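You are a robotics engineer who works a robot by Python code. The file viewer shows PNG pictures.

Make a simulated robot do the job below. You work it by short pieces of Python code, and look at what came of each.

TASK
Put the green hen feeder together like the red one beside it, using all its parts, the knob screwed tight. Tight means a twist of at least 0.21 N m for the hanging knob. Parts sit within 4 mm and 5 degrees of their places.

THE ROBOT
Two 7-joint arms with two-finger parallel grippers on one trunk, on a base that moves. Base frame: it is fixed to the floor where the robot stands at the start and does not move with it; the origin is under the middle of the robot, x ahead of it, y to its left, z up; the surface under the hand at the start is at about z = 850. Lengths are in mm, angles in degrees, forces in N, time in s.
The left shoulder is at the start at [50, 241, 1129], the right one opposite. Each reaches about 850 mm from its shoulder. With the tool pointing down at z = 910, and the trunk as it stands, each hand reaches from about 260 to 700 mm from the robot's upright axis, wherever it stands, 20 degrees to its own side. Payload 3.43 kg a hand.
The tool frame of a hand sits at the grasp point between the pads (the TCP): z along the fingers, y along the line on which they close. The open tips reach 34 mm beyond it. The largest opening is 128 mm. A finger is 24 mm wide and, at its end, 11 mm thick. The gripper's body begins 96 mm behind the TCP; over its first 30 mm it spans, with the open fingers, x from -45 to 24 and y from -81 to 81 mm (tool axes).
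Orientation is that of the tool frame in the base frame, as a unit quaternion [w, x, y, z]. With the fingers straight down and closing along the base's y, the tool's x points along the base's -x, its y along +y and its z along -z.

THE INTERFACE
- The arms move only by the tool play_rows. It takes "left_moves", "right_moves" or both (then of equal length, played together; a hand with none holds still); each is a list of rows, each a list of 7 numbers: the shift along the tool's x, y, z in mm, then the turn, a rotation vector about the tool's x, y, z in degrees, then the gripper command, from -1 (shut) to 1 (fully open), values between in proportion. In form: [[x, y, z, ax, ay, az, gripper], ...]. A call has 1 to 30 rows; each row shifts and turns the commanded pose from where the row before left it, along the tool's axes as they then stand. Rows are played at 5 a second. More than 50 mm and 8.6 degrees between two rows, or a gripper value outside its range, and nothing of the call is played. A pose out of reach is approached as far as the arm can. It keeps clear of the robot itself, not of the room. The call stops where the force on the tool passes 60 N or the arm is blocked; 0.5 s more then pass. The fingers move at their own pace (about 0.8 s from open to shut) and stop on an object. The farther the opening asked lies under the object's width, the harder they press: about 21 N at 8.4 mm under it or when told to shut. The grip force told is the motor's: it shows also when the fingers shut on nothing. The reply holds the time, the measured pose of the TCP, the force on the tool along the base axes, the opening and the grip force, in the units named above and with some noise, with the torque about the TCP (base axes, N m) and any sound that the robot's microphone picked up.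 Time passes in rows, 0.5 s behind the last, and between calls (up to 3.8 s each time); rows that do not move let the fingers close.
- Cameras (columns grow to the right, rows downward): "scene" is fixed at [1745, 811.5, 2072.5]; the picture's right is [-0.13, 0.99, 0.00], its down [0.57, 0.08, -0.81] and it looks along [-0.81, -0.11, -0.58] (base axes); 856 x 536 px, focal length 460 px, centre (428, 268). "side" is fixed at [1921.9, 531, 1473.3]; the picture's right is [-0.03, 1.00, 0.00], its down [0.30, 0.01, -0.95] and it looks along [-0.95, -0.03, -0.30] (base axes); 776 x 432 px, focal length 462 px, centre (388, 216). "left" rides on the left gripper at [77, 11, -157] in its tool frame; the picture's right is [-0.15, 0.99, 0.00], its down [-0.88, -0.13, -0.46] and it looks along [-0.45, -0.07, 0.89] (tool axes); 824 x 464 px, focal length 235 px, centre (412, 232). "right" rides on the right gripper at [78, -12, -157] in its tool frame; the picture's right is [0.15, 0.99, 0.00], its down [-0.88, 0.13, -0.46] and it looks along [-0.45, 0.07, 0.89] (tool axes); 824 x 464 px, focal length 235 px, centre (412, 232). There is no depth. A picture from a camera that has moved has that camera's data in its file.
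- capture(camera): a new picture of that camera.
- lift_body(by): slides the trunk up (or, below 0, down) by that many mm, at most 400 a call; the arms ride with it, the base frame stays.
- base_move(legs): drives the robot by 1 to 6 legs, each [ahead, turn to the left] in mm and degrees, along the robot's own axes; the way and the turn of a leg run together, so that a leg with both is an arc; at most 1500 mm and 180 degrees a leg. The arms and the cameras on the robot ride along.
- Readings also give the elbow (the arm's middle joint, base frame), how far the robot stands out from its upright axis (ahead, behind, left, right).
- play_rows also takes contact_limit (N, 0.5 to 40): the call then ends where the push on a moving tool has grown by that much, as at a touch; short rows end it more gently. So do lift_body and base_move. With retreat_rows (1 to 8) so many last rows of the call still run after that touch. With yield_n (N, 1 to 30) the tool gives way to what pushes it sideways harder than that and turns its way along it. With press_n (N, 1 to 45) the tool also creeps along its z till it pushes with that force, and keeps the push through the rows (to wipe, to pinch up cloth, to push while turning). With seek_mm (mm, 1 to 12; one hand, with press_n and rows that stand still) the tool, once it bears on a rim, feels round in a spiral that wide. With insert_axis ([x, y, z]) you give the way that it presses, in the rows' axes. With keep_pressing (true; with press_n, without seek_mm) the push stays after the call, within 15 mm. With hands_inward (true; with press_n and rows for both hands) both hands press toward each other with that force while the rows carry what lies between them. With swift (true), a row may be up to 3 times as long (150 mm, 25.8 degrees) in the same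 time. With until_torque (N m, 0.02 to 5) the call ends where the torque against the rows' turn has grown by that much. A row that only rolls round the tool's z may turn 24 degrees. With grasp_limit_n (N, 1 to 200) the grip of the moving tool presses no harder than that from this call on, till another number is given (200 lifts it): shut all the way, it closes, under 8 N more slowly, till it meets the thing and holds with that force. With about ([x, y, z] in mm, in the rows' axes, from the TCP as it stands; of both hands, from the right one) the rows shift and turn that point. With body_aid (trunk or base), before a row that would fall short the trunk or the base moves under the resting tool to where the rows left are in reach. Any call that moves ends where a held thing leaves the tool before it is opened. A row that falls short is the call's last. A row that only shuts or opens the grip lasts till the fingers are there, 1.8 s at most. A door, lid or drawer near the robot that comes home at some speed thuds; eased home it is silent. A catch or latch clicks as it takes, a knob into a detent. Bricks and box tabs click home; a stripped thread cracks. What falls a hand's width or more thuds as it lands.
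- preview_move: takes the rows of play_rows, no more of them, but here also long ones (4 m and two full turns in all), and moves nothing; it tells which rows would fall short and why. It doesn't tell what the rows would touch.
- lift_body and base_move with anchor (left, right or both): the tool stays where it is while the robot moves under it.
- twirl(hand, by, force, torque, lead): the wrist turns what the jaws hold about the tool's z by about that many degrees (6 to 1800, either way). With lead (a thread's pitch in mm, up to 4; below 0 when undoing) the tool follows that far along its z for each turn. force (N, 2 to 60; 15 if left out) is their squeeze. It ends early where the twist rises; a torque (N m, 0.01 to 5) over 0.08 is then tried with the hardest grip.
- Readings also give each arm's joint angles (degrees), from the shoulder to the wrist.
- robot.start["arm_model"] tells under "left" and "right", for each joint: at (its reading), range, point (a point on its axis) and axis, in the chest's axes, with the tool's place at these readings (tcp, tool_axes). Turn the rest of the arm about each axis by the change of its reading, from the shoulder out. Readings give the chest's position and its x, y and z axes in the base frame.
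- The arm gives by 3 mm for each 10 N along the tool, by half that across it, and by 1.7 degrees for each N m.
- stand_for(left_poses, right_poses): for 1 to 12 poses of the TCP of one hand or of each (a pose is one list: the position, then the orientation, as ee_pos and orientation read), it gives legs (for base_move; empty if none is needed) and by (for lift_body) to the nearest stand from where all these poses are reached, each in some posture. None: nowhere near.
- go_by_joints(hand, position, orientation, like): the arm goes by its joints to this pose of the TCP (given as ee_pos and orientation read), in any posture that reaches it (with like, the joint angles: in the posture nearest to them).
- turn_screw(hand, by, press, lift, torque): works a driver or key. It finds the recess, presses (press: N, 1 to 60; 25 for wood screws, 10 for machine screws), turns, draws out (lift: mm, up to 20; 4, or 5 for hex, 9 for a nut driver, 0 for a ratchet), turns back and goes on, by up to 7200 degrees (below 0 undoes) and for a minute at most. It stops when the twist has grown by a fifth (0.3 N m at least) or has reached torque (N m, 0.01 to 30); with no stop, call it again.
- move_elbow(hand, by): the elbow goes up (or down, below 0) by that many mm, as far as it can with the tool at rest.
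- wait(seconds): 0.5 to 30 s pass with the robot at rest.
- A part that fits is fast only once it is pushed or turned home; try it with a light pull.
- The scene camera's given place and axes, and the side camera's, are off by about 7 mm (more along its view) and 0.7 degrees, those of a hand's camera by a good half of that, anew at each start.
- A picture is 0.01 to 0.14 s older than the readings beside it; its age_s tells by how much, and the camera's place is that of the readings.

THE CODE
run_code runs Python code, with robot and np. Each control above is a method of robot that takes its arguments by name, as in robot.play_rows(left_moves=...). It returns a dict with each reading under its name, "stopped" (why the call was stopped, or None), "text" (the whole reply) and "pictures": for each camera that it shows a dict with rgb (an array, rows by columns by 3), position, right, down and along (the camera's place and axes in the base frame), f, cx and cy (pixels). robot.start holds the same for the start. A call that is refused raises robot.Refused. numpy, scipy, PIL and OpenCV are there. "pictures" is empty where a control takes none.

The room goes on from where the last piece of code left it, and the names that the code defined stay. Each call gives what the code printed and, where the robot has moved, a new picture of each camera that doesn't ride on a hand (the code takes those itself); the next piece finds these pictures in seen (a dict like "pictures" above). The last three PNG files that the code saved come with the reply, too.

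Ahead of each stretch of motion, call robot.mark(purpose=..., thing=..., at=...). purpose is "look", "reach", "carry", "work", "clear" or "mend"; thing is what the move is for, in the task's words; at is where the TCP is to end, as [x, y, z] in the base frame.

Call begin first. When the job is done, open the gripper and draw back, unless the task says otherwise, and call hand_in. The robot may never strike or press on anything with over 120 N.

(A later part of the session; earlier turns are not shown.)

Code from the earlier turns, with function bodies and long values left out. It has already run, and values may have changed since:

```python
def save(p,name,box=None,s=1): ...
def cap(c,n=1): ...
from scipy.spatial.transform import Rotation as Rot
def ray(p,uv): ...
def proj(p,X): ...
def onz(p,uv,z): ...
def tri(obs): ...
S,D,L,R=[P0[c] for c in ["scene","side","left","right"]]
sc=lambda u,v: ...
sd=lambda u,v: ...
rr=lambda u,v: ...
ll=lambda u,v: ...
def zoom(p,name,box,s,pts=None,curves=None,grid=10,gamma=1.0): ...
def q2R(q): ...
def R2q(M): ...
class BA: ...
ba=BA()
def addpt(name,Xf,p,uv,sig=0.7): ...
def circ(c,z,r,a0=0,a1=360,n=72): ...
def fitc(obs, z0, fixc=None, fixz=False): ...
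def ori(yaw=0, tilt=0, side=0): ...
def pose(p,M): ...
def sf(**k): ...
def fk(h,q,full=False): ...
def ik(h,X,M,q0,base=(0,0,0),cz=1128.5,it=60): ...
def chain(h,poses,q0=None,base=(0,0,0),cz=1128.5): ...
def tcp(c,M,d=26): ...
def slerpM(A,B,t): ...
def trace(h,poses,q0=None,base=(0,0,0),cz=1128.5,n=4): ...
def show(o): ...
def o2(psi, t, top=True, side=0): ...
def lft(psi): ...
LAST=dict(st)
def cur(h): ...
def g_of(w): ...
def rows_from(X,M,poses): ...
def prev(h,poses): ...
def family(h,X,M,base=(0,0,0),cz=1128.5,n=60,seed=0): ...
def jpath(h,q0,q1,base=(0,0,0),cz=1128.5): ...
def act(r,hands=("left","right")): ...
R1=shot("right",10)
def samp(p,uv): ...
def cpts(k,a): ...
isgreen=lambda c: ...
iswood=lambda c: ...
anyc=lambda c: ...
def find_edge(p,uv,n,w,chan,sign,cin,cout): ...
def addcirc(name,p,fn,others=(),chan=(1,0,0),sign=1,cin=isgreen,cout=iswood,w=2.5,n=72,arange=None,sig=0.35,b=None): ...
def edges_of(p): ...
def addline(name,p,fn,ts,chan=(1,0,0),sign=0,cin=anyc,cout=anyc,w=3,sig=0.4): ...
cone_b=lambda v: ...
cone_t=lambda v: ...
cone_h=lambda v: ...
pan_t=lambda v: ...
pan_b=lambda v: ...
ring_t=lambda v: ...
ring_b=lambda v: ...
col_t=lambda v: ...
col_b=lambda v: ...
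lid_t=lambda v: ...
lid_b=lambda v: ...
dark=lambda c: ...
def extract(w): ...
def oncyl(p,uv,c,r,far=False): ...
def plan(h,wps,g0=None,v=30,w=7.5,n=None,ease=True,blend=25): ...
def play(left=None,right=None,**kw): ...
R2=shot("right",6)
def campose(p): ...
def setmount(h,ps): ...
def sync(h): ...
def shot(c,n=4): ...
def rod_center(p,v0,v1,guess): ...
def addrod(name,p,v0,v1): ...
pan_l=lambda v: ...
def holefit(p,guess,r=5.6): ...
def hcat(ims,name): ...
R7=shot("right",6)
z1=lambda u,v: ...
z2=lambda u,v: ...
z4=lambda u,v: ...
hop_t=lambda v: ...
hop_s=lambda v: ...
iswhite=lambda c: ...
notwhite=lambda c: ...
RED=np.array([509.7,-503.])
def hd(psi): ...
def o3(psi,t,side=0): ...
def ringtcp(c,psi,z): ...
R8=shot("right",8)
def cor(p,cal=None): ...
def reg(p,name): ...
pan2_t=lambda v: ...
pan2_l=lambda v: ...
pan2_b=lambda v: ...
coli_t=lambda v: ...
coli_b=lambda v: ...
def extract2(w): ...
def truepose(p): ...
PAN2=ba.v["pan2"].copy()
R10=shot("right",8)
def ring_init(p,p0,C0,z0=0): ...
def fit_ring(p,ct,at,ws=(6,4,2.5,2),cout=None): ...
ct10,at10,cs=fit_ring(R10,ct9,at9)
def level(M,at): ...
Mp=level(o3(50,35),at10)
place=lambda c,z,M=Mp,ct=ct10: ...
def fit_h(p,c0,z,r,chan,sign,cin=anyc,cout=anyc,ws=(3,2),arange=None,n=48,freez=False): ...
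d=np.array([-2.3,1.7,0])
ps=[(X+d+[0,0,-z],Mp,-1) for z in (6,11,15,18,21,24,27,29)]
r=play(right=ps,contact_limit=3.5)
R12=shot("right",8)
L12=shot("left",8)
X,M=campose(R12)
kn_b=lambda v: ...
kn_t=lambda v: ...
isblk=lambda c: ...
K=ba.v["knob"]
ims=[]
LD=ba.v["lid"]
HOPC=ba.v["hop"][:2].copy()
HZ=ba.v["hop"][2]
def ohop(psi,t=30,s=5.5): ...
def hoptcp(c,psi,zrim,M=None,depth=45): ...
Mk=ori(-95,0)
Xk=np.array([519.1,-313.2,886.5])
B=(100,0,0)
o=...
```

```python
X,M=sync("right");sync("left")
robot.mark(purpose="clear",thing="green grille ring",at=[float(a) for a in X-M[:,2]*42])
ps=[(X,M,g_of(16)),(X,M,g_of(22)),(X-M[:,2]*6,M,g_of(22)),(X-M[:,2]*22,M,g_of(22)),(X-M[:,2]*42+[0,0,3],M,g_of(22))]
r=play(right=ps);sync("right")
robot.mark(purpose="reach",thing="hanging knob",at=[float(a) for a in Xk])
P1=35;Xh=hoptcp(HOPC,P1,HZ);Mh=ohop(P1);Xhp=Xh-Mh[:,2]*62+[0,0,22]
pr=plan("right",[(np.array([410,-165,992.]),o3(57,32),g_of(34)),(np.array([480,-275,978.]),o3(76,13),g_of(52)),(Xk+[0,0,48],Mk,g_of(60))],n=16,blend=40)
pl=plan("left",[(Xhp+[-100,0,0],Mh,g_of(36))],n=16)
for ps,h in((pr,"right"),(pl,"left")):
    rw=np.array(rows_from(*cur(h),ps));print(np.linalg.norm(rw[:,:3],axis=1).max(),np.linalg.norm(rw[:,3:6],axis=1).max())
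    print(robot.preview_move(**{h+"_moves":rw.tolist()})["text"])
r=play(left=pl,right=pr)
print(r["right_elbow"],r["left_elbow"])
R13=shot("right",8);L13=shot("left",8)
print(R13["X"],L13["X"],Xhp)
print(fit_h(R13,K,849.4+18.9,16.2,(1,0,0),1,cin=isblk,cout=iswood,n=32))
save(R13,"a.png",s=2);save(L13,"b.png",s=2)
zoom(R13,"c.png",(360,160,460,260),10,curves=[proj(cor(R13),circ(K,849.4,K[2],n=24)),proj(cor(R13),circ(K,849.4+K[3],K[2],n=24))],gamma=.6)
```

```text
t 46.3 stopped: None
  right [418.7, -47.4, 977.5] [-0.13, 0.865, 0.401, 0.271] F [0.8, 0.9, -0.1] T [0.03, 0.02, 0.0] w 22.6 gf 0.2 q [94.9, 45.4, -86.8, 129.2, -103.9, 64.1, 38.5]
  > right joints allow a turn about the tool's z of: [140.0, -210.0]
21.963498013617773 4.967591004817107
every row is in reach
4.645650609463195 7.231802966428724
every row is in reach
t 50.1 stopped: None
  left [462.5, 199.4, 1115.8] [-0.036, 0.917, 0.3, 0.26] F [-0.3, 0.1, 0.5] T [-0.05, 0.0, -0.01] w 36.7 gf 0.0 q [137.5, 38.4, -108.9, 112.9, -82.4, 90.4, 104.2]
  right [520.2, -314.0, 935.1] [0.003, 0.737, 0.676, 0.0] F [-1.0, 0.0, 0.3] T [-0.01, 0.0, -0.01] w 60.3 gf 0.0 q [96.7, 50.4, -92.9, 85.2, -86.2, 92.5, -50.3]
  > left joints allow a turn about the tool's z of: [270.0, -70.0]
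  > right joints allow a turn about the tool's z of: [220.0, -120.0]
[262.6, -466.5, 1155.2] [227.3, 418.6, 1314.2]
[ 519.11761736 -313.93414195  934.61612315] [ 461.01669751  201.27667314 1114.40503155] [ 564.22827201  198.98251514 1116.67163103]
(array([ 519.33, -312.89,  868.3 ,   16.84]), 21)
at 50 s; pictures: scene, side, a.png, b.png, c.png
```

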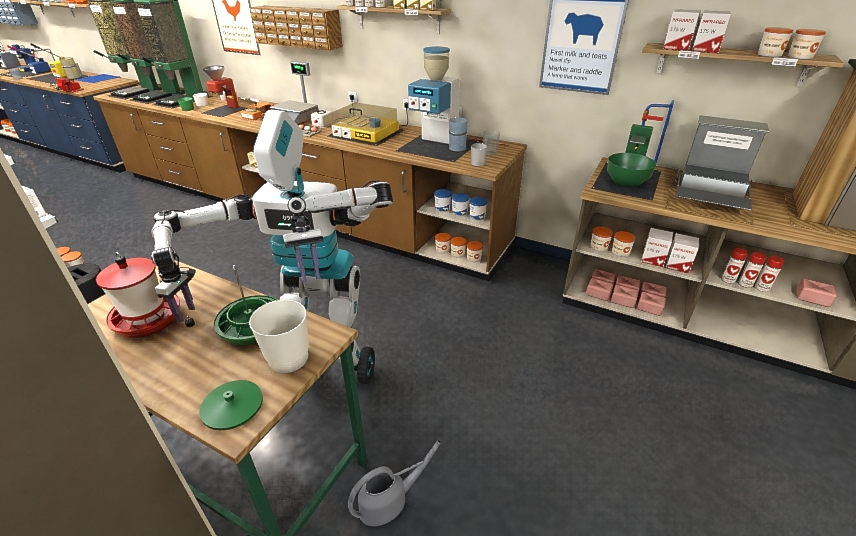

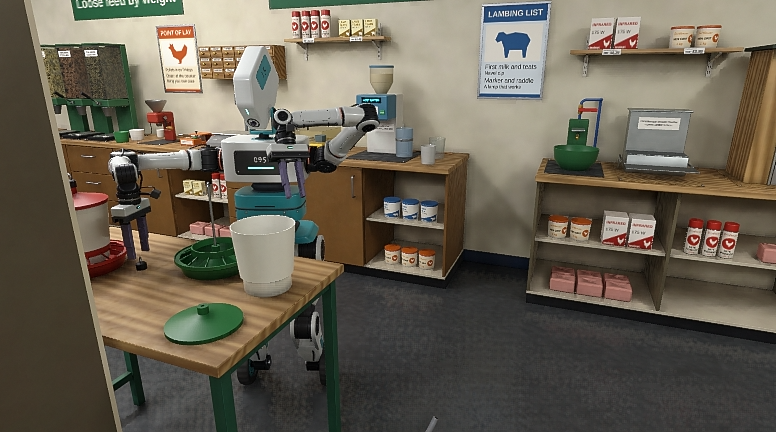

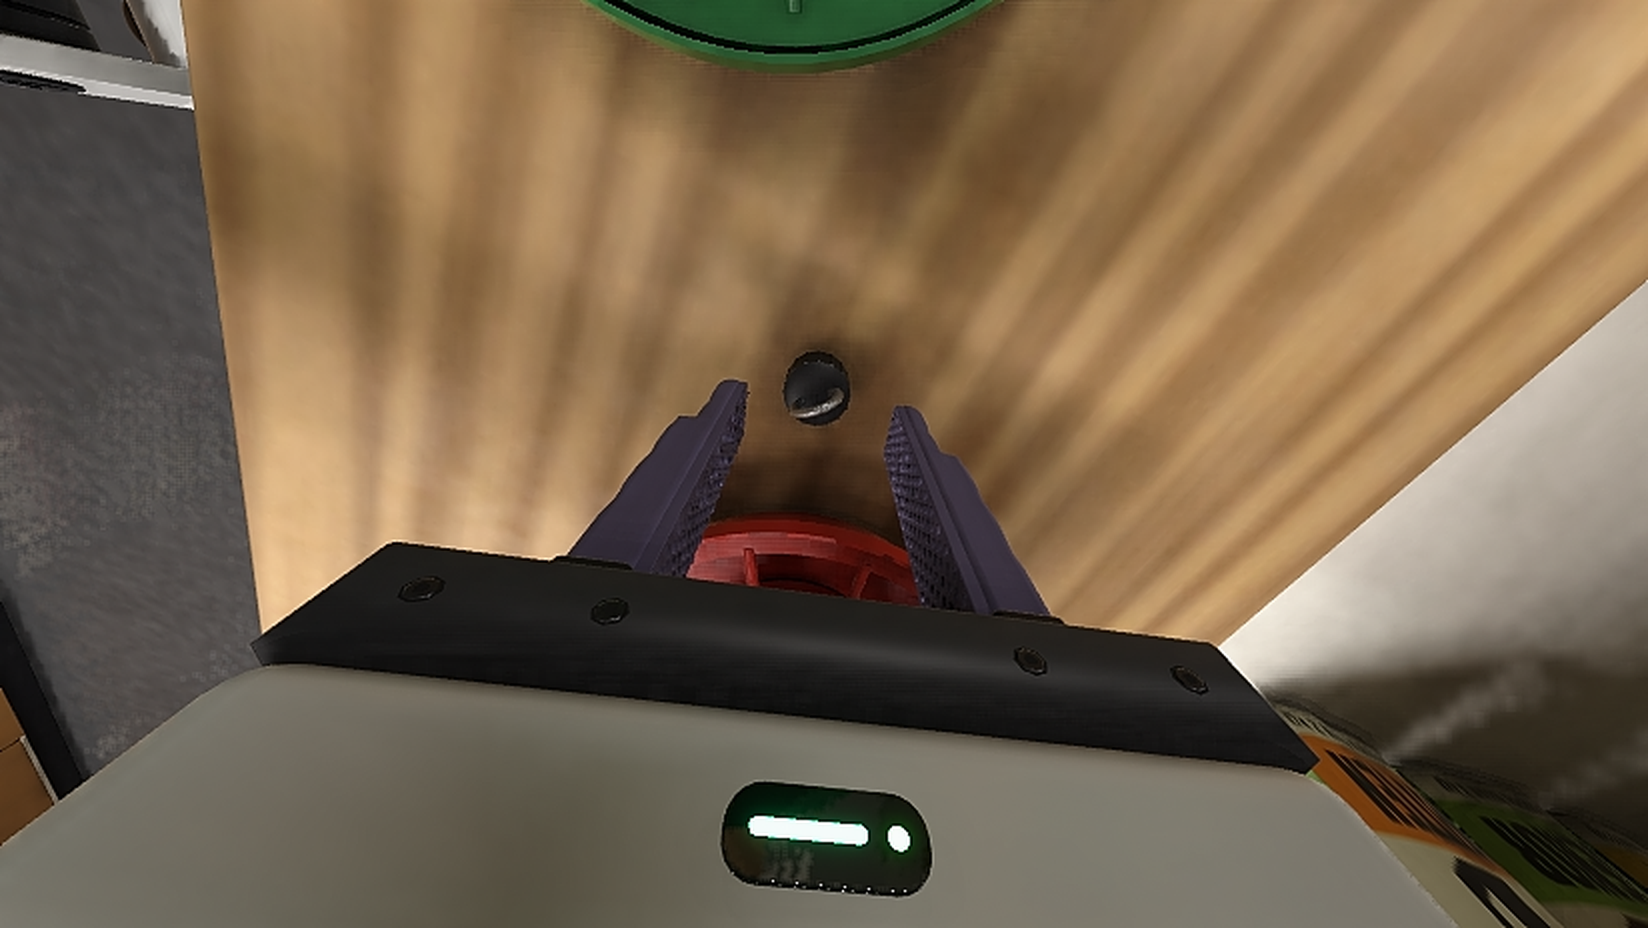

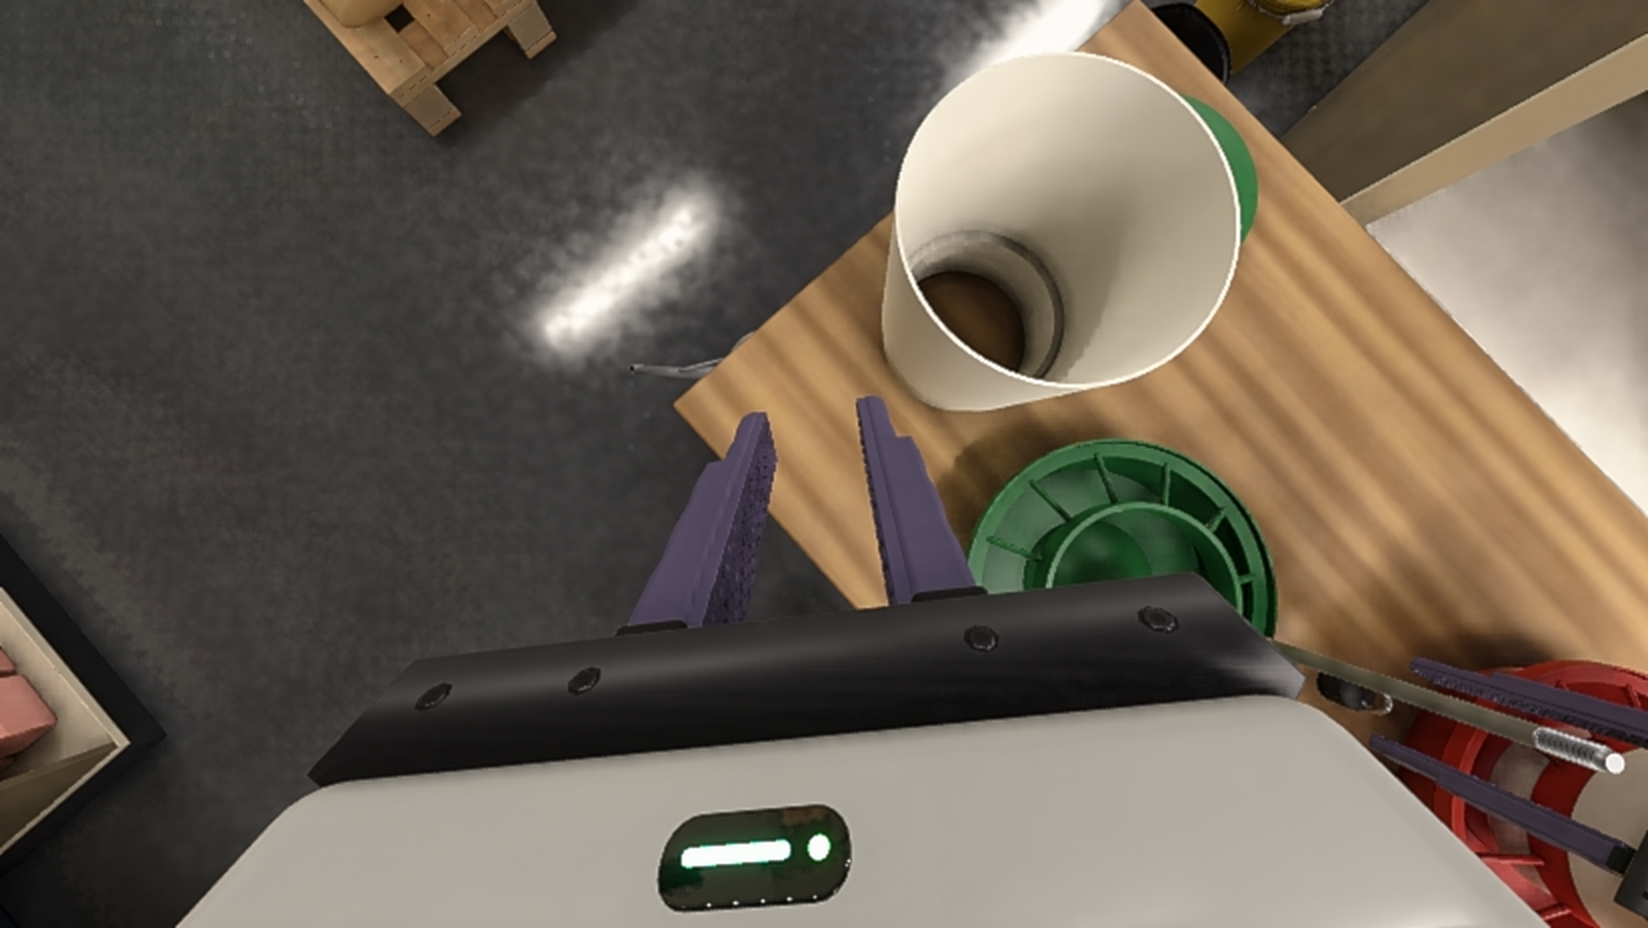

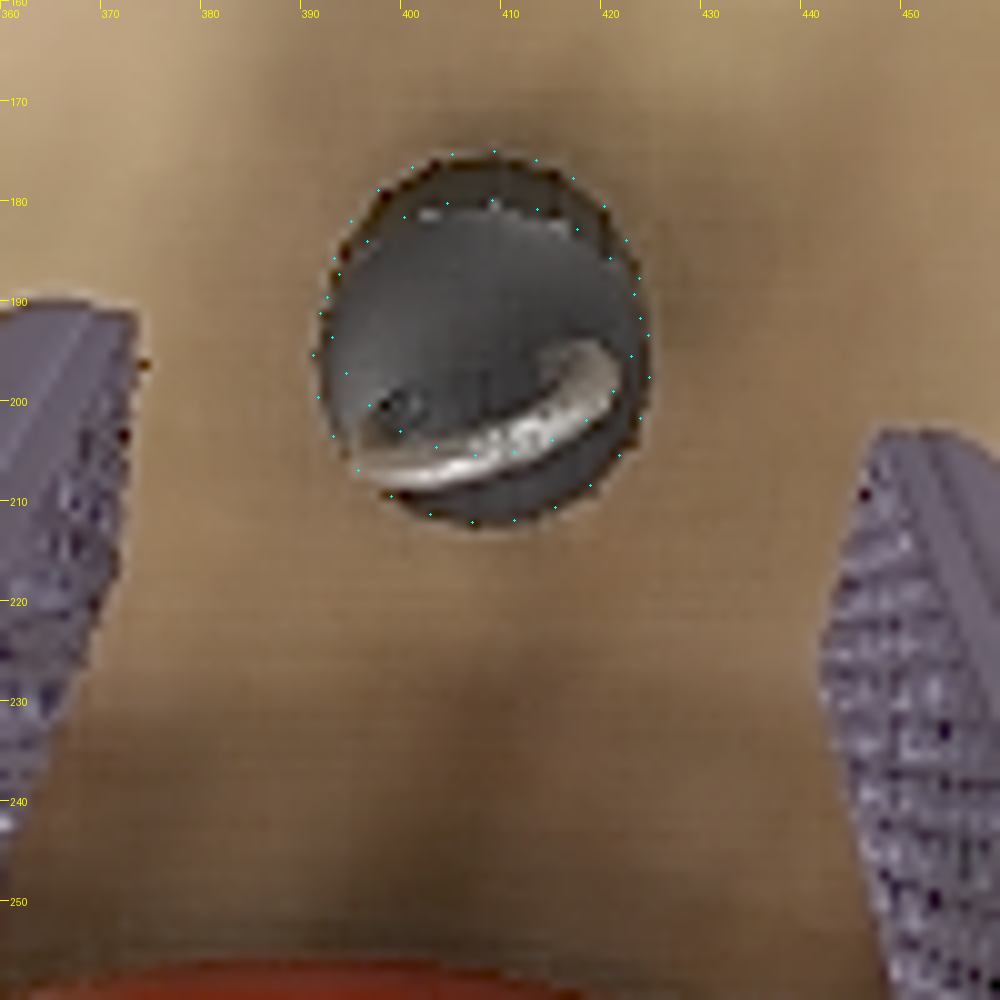

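```python
X,M=sync("right")
Xk=np.array([519.2,-313.3,887.0])+0.87*Mk[:,0]
ps=plan("right",[(Xk,Mk,g_of(46))],v=16)+[(Xk,Mk,g_of(38)),(Xk,Mk,-1)]
r=play(right=ps)
R14=shot("right",8);X,M=campose(R14);print(X,Xk,R2q(M))
k_=fit_h(R14,K,849.4+18.9,16.2,(1,0,0),1,cin=isblk,cout=iswood,n=32);print(k_)
zoom(R14,"c.png",(360,160,460,260),10,curves=[proj(cor(R14),circ(K,849.4,K[2],n=24)),proj(cor(R14),circ(K,849.4+K[3],K[2],n=24))],gamma=.6,pts=[proj(cor(R14),X+M@np.array([-.87+a,b,34.5])) for a in(-12,12) for b in (-16.5,16.5)])
zoom(L13,"a.png",(755,355,820,395),20,pts=[proj(cor(L13),[*PAN2,z]) for z in (1119,1129,1139)])
```

```text
t 52.2 stopped: None
  right [520.2, -311.7, 887.5] [-0.003, 0.737, 0.675, -0.001] F [0.4, 0.4, 0.6] T [0.02, -0.01, 0.02] w 30.7 gf 21.2 q [91.7, 50.1, -94.0, 84.9, -88.3, 87.4, -50.4]
  > right joints allow a turn about the tool's z of: [220.0, -120.0]
[ 519.88027007 -311.79611425  888.24892403] [ 519.2758255  -312.43331061  887.        ] [-0.0035745602010353234, 0.7369776009845079, 0.6759072126222929, -0.0008234632057700086]
(array([ 520.5 , -314.93,  868.3 ,   16.17]), 5)
at 52 s; pictures: scene, side, c.png, a.png
```

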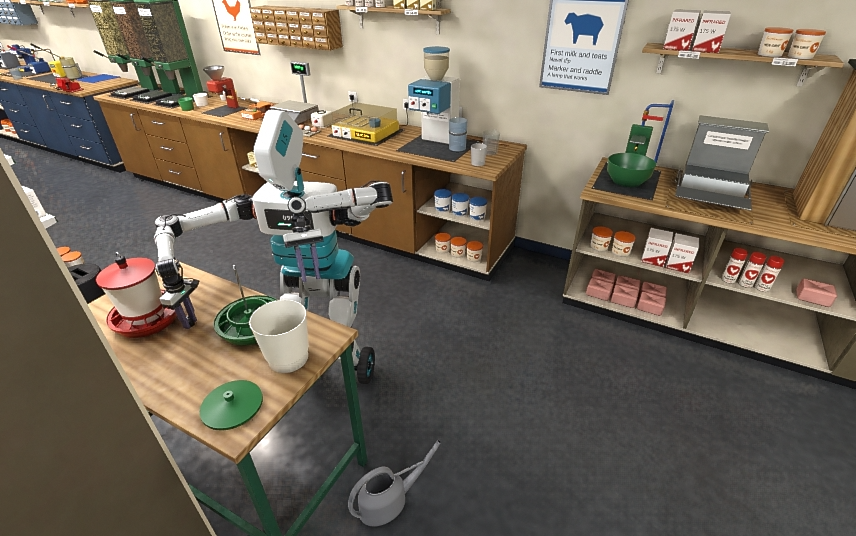

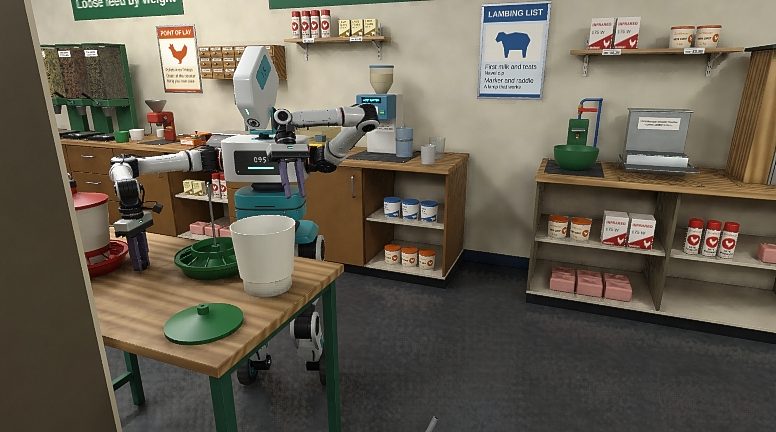

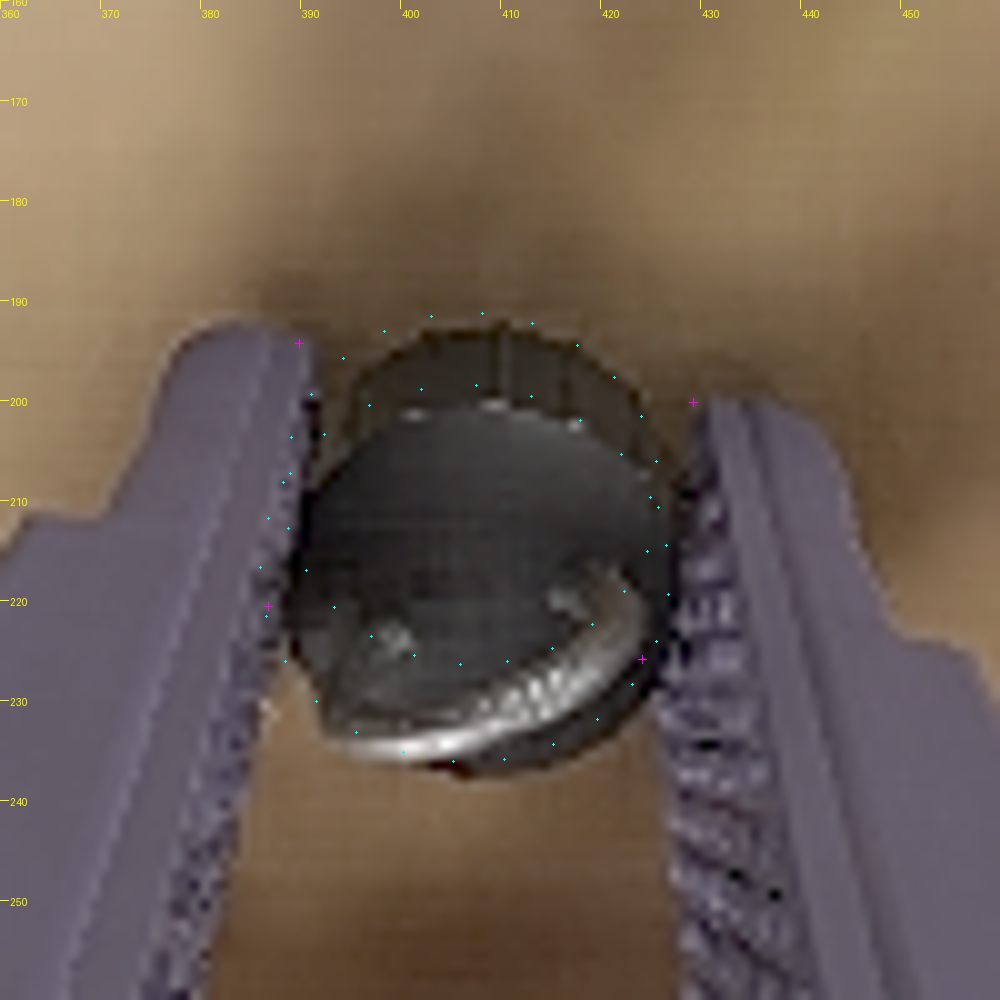

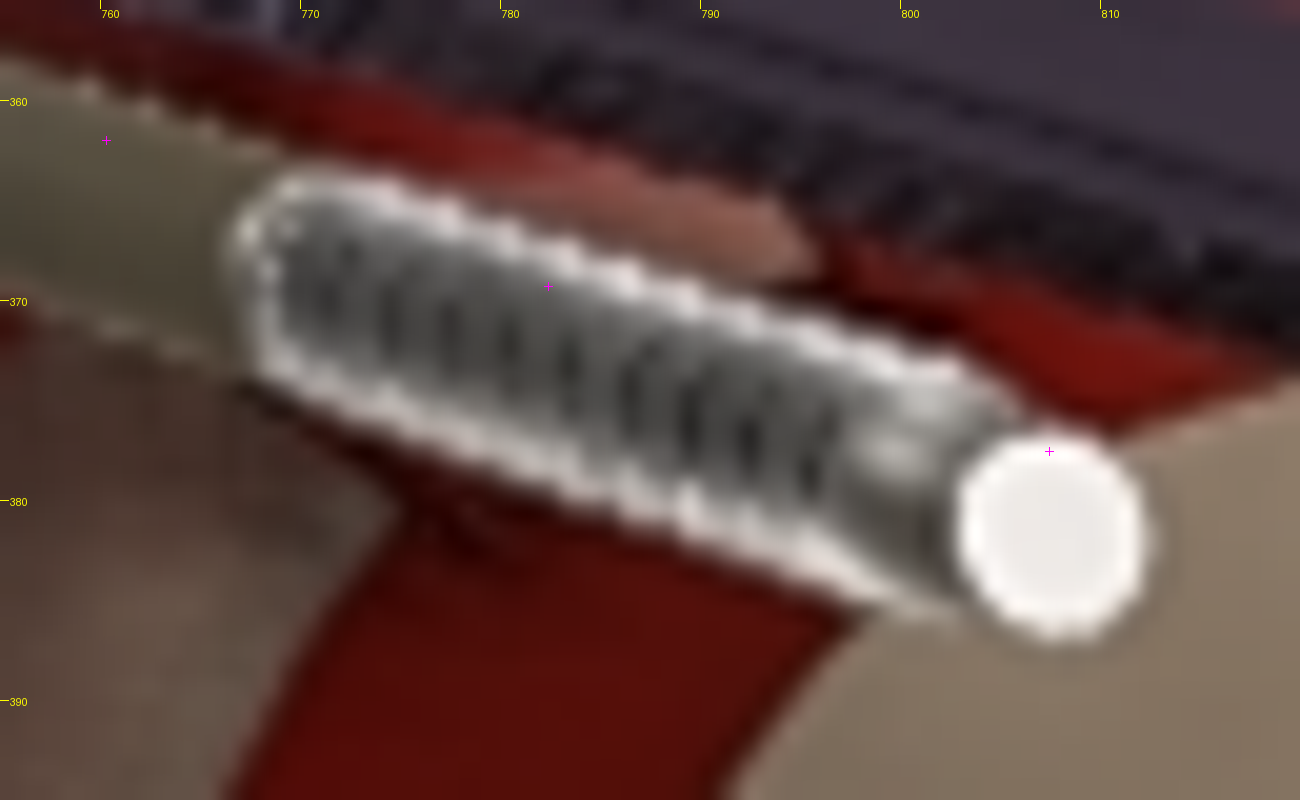

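```python
def toolpt(p,uv,zt):
    X,M=campose(p);o,d=ray(cor(p),uv);o=M.T@(o-X);d=M.T@d;return o+d*(zt-o[2])/d[2]
for uv in [(331.8,185.3),(331.8,211.3),(486,208.5),(479,232.8)]: print(toolpt(R,uv,34.5).round(2))
print("tips now",toolpt(R14,(390.9,194.3),34.5).round(2),toolpt(R14,(430.3,200.2),34.5).round(2))
for uv in [(409.5,200.7),(407.0,237.6)]: print("knob top edge",toolpt(R14,uv,19.5).round(2))
print("knob bottom edge",toolpt(R14,(409.5,192.7),38.4).round(2))
X,M=campose(R14);print(M.T@np.array([0,0,-1.]))
```

```text
[ 11.32 -64.75  34.5 ]
[-11.59 -64.75  34.5 ]
[11.23 64.59 34.5 ]
[-12.1   65.23  34.5 ]
tips now [ 11.3  -15.74  34.5 ] [11.29 17.3  34.5 ]
knob top edge [13.42 -0.37 19.5 ]
knob top edge [-18.7    2.35  19.5 ]
knob bottom edge [13.79 -0.66 38.4 ]
[-0.00361839  0.00638191  0.99997309]
at 52 s; pictures: none, as the robot has not moved
```

```python
r=act(robot.play_rows(right_moves=[[0,0,0,0,0,0,g_of(37)],[-2.3,0,0.4,0,0,0,g_of(37)],[0,0,0,0,0,0,g_of(37)],[0,0,0,0,0,0,-1]]),["right"])
R15=shot("right",8);X,M=campose(R15);print(X,R2q(M))
zoom(R15,"c.png",(360,160,460,260),10,gamma=.6,curves=[proj(cor(R15),(X+(M@circ([-.3,.8],z,16,n=24).T).T)) for z in (19.5,38.4)])
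```

```text
t 53.6 stopped: None
  right [520.4, -313.7, 886.7] [-0.003, 0.737, 0.675, -0.001] F [-0.1, 0.7, 2.7] T [-0.01, 0.02, 0.01] w 30.7 gf 20.7 q [91.6, 50.3, -94.0, 84.7, -88.3, 87.4, -50.8]
  > right joints allow a turn about the tool's z of: [220.0, -120.0]
[ 520.35757144 -313.31543089  887.06396602] [-0.00410055910155414, 0.7359370574265615, 0.6770372648038375, -0.0006123629045620699]
at 54 s; pictures: scene, side, c.png
```

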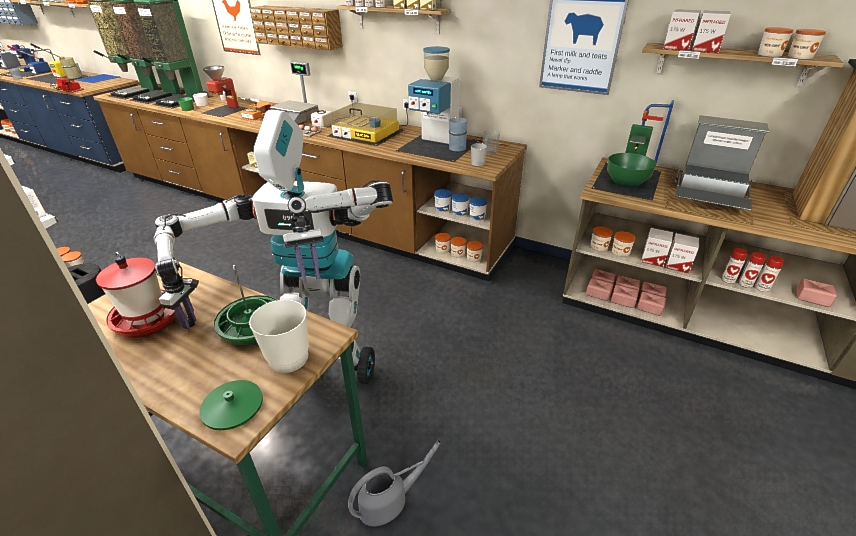

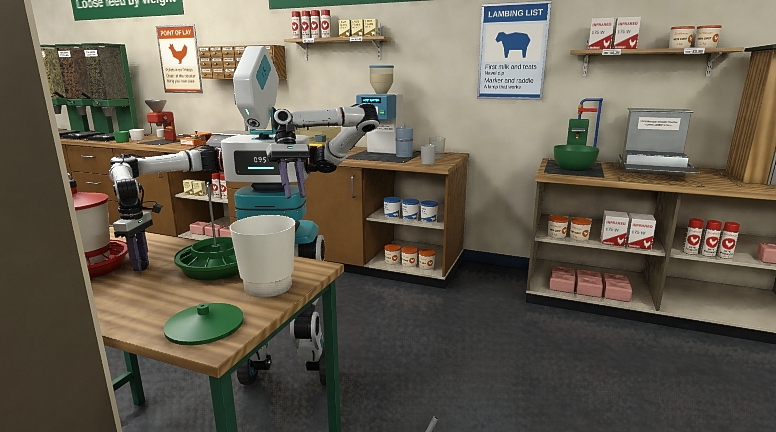

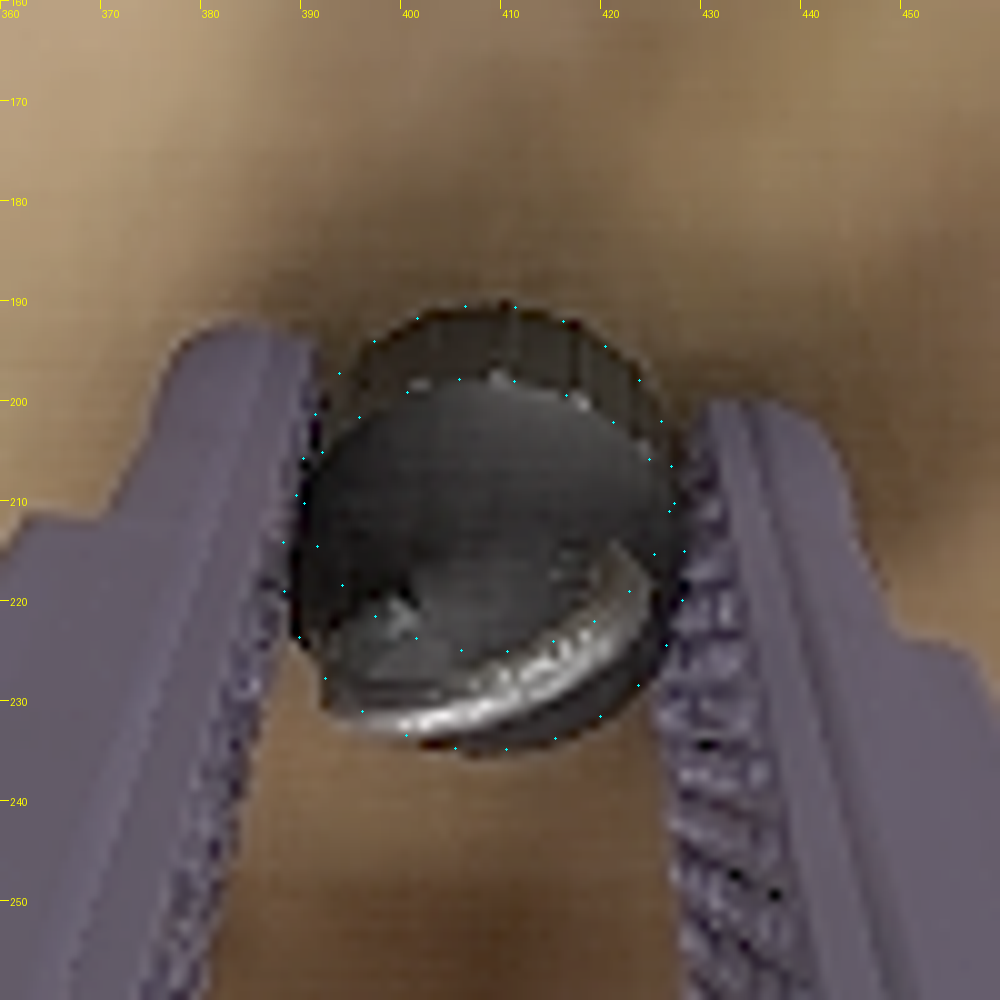

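```python
X,M=sync("right")
kn_tool=np.array([-.4,.8,38.0])
Xw=np.array([372,-272,1065.]);Mw=o3(80,35)
robot.mark(purpose="carry",thing="hanging knob",at=[float(a) for a in Xw])
ps=plan("right",[(X+[-4,2,50],Mk,-1),(Xw,Mw,-1)],v=34)
print(robot.preview_move(right_moves=rows_from(X,M,ps))["text"])
r=play(right=ps)
robot.mark(purpose="reach",thing="white hopper",at=[float(a) for a in Xh])
r=act(robot.base_move(legs=[[100,0]]));print(r["robot x, y, heading"],r["chest position"],r["right_elbow"])
R16=shot("right",8);L16=shot("left",8);S16=shot("scene",4)
print(L16["X"],R16["X"])
zoom(R16,"a.png",(0,0,824,464),2,grid=0,curves=[proj(cor(R16),circ(PAN2,900.9,130)),proj(cor(R16),circ(PAN2,928.8,75.6))])
zoom(L16,"b.png",(0,0,824,464),2,grid=0,curves=[proj(cor(L16),circ(HOPC,HZ,92)),proj(cor(L16),circ(HOPC,849.4,66))])
```

```text
every row is in reach
t 55.9 stopped: None
  right [370.7, -271.2, 1062.0] [-0.19, 0.733, 0.611, 0.231] F [0.3, -0.3, -0.1] T [-0.03, 0.02, 0.02] w 30.7 gf 21.2 q [98.8, 83.1, -74.9, 115.6, -54.6, 84.9, -41.4]
  > right joints allow a turn about the tool's z of: [210.0, -130.0]
t 57.3 stopped: None
  left [562.3, 200.3, 1115.2] [-0.036, 0.917, 0.3, 0.259] F [-0.1, 0.0, 0.0] T [0.0, 0.0, -0.01] w 36.7 gf 0.1 q [137.5, 38.5, -108.9, 113.0, -82.4, 90.4, 104.1]
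  right [470.2, -271.3, 1061.1] [-0.19, 0.733, 0.611, 0.231] F [-0.2, 0.1, -0.5] T [0.01, 0.03, 0.02] w 30.7 gf 21.1 q [98.7, 83.0, -74.9, 115.6, -54.7, 84.9, -41.4]
[100.7, 2.5, -0.0] [99.6, 0.2, 1131.5] [202.4, -548.2, 1146.1]
[ 561.40574739  201.34266638 1113.78412012] [ 467.96796981 -272.64421773 1061.32485644]
at 57 s; pictures: scene, side, a.png, b.png
```

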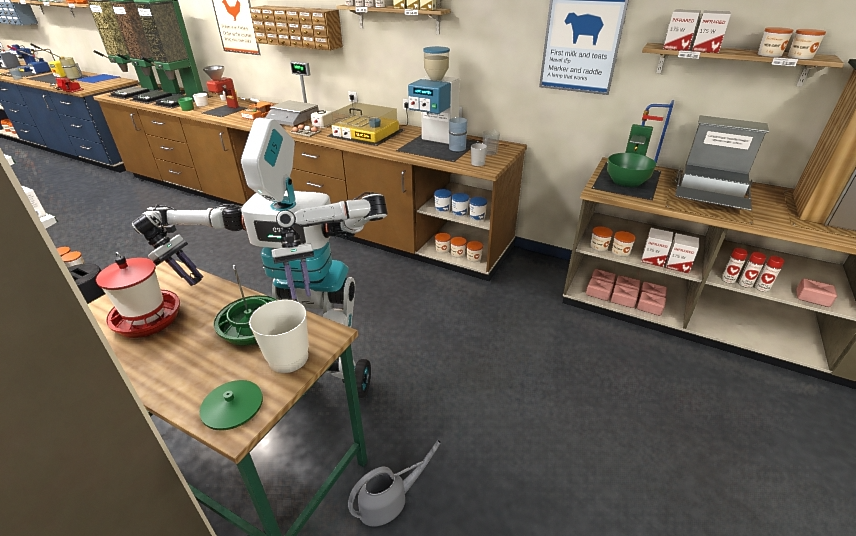

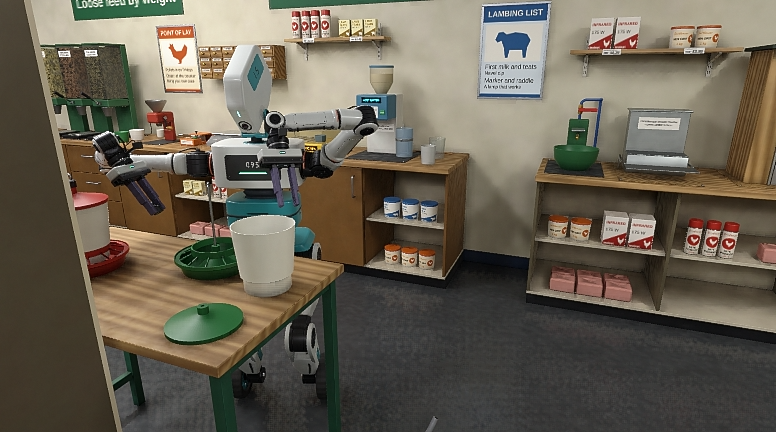

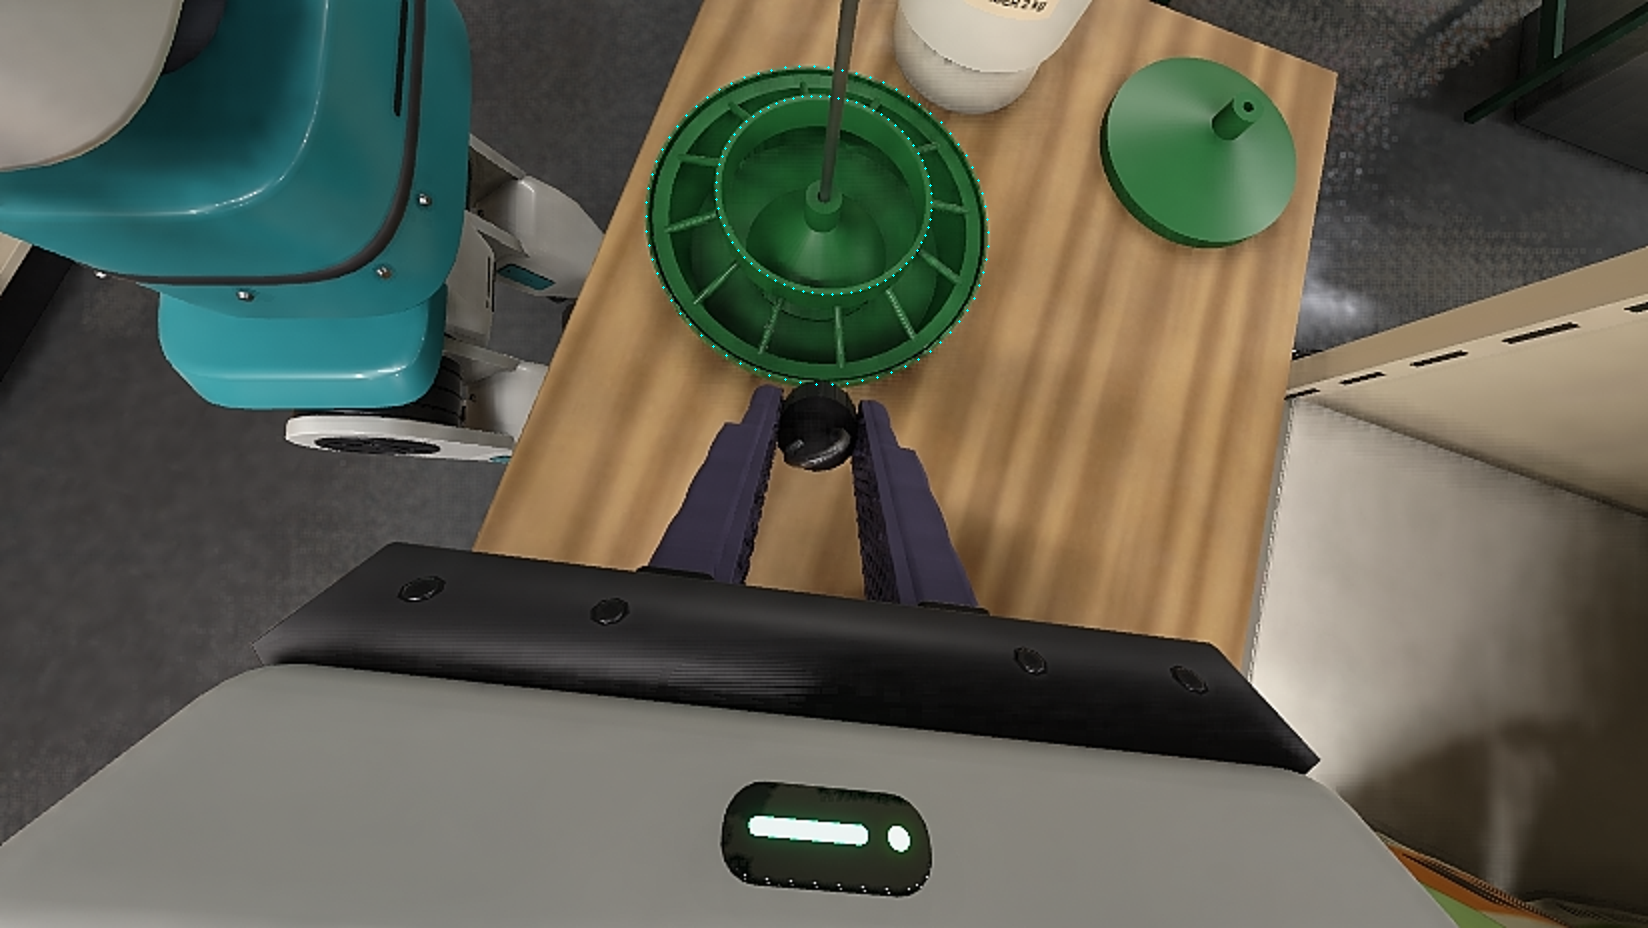

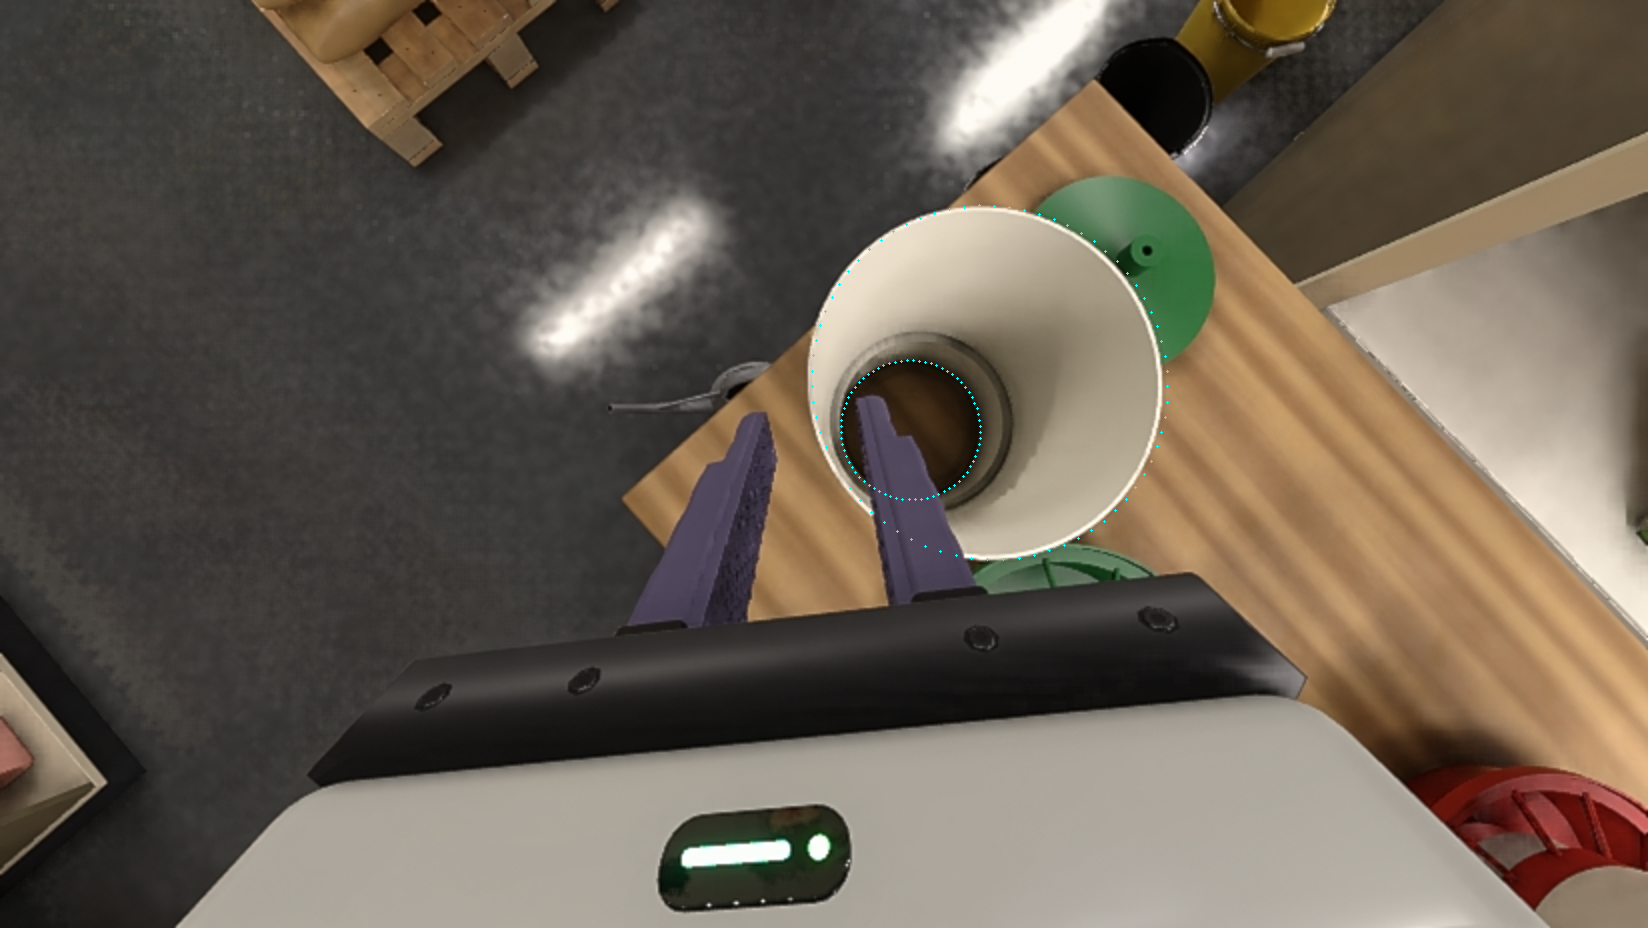

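```python
for k,p in dict(L13=L13,L16=L16,R16=R16).items(): reg(p,k)
ba.var("hopi",[66,897.,74.,66.5],[3,4,4,3])
hop_nb=lambda v:(v["hop"][0],v["hop"][1],v["zt"][0],v["hopi"][0])
isdk=lambda c:c.max(-1)<120
addpt("lidL16",lambda v:v["lid"],L16,(1147/2,250.5/2),0.5);addpt("lidR16",lambda v:v["lid"],R16,(1248.5/2,105.5/2),0.5)
for w in (3.5,2):
    for k,p in dict(L13=L13,L16=L16).items():
        addcirc("ht"+k,p,hop_t,[hop_s],chan=(0,0,1),sign=-1,cin=iswhite,cout=notwhite,w=w)
    for k,p in dict(L13=L13,L16=L16,R16=R16).items():
        addcirc("pt"+k,p,lambda v:(*v["pan2"],v["pan"][2],129.6),[pan2_l,pan2_b],w=w,cin=dark)
        addcirc("lt"+k,p,lid_t,[lid_b,lambda v:(*v["lid"],15.)],w=w,cin=dark);addcirc("lb"+k,p,lid_b,[lid_t],w=w,cin=dark)
    ba.solve(False,free=["left","hop","lid","pan2","ppL13","ppL16","ppR16","ppL8","ppL"])
for n in ["left","hop","lid","pan2","ppL13","ppL16","ppR16","ppL8","ppL"]: print(n,ba.v[n].round(2))
H=ba.v["hop"]
zoom(L16,"a.png",(395,95,595,290),7,curves=[proj(cor(L16),circ(H,H[2],H[3])),proj(cor(L16),circ(H,849.4,66)),proj(cor(L16),circ(H,899,66.5)),proj(cor(L16),circ(H,899,74))],gamma=.9)
zoom(R8,"b.png",(0,0,200,150),7,curves=[proj(cor(R8),circ(H,849.4,69)),proj(cor(R8),circ(H,897,77))])
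# outer taper from the silhouettes
def sil(p,uv,c):
    o,d=ray(cor(p),uv);t=(c[:2]-o[:2])@d[:2]/(d[:2]@d[:2]);X=o+t*d;return round(np.linalg.norm(X[:2]-c[:2]),1),round(X[2],1)
print([sil(R7,uv,H) for uv in [(400+1513/8,0.),(400+1290/8,300/8),(400+1090/8,570/8),(400+143/8,5.),(400+143/8,40.),(400+915/8,750/8)]])
```

```text
left [ 3.1  -4.11  3.5  -0.11  0.12  0.15]
hop [ 646.3   142.79 1051.08   91.84]
lid [866.25  36.84 903.29]
pan2 [495.5  -67.75]
ppL13 [ 2.37 -0.84 -0.17  0.05  0.03  0.  ]
ppL16 [ 0.44 -0.45  0.01 -0.16 -0.    0.04]
ppR16 [ 0.79  0.13  0.5   0.02  0.14 -0.03]
ppL8 [ 0.53  0.66  0.08  0.01  0.03 -0.  ]
ppL [-0.13 -1.39  0.12 -0.01  0.08 -0.08]
[(np.float64(85.6), np.float64(974.3)), (np.float64(82.7), np.float64(941.1)), (np.float64(79.4), np.float64(901.8)), (np.float64(80.8), np.float64(926.9)), (np.float64(76.3), np.float64(890.8)), (np.float64(70.5), np.float64(863.9))]
at 57 s; pictures: a.png, b.png
```

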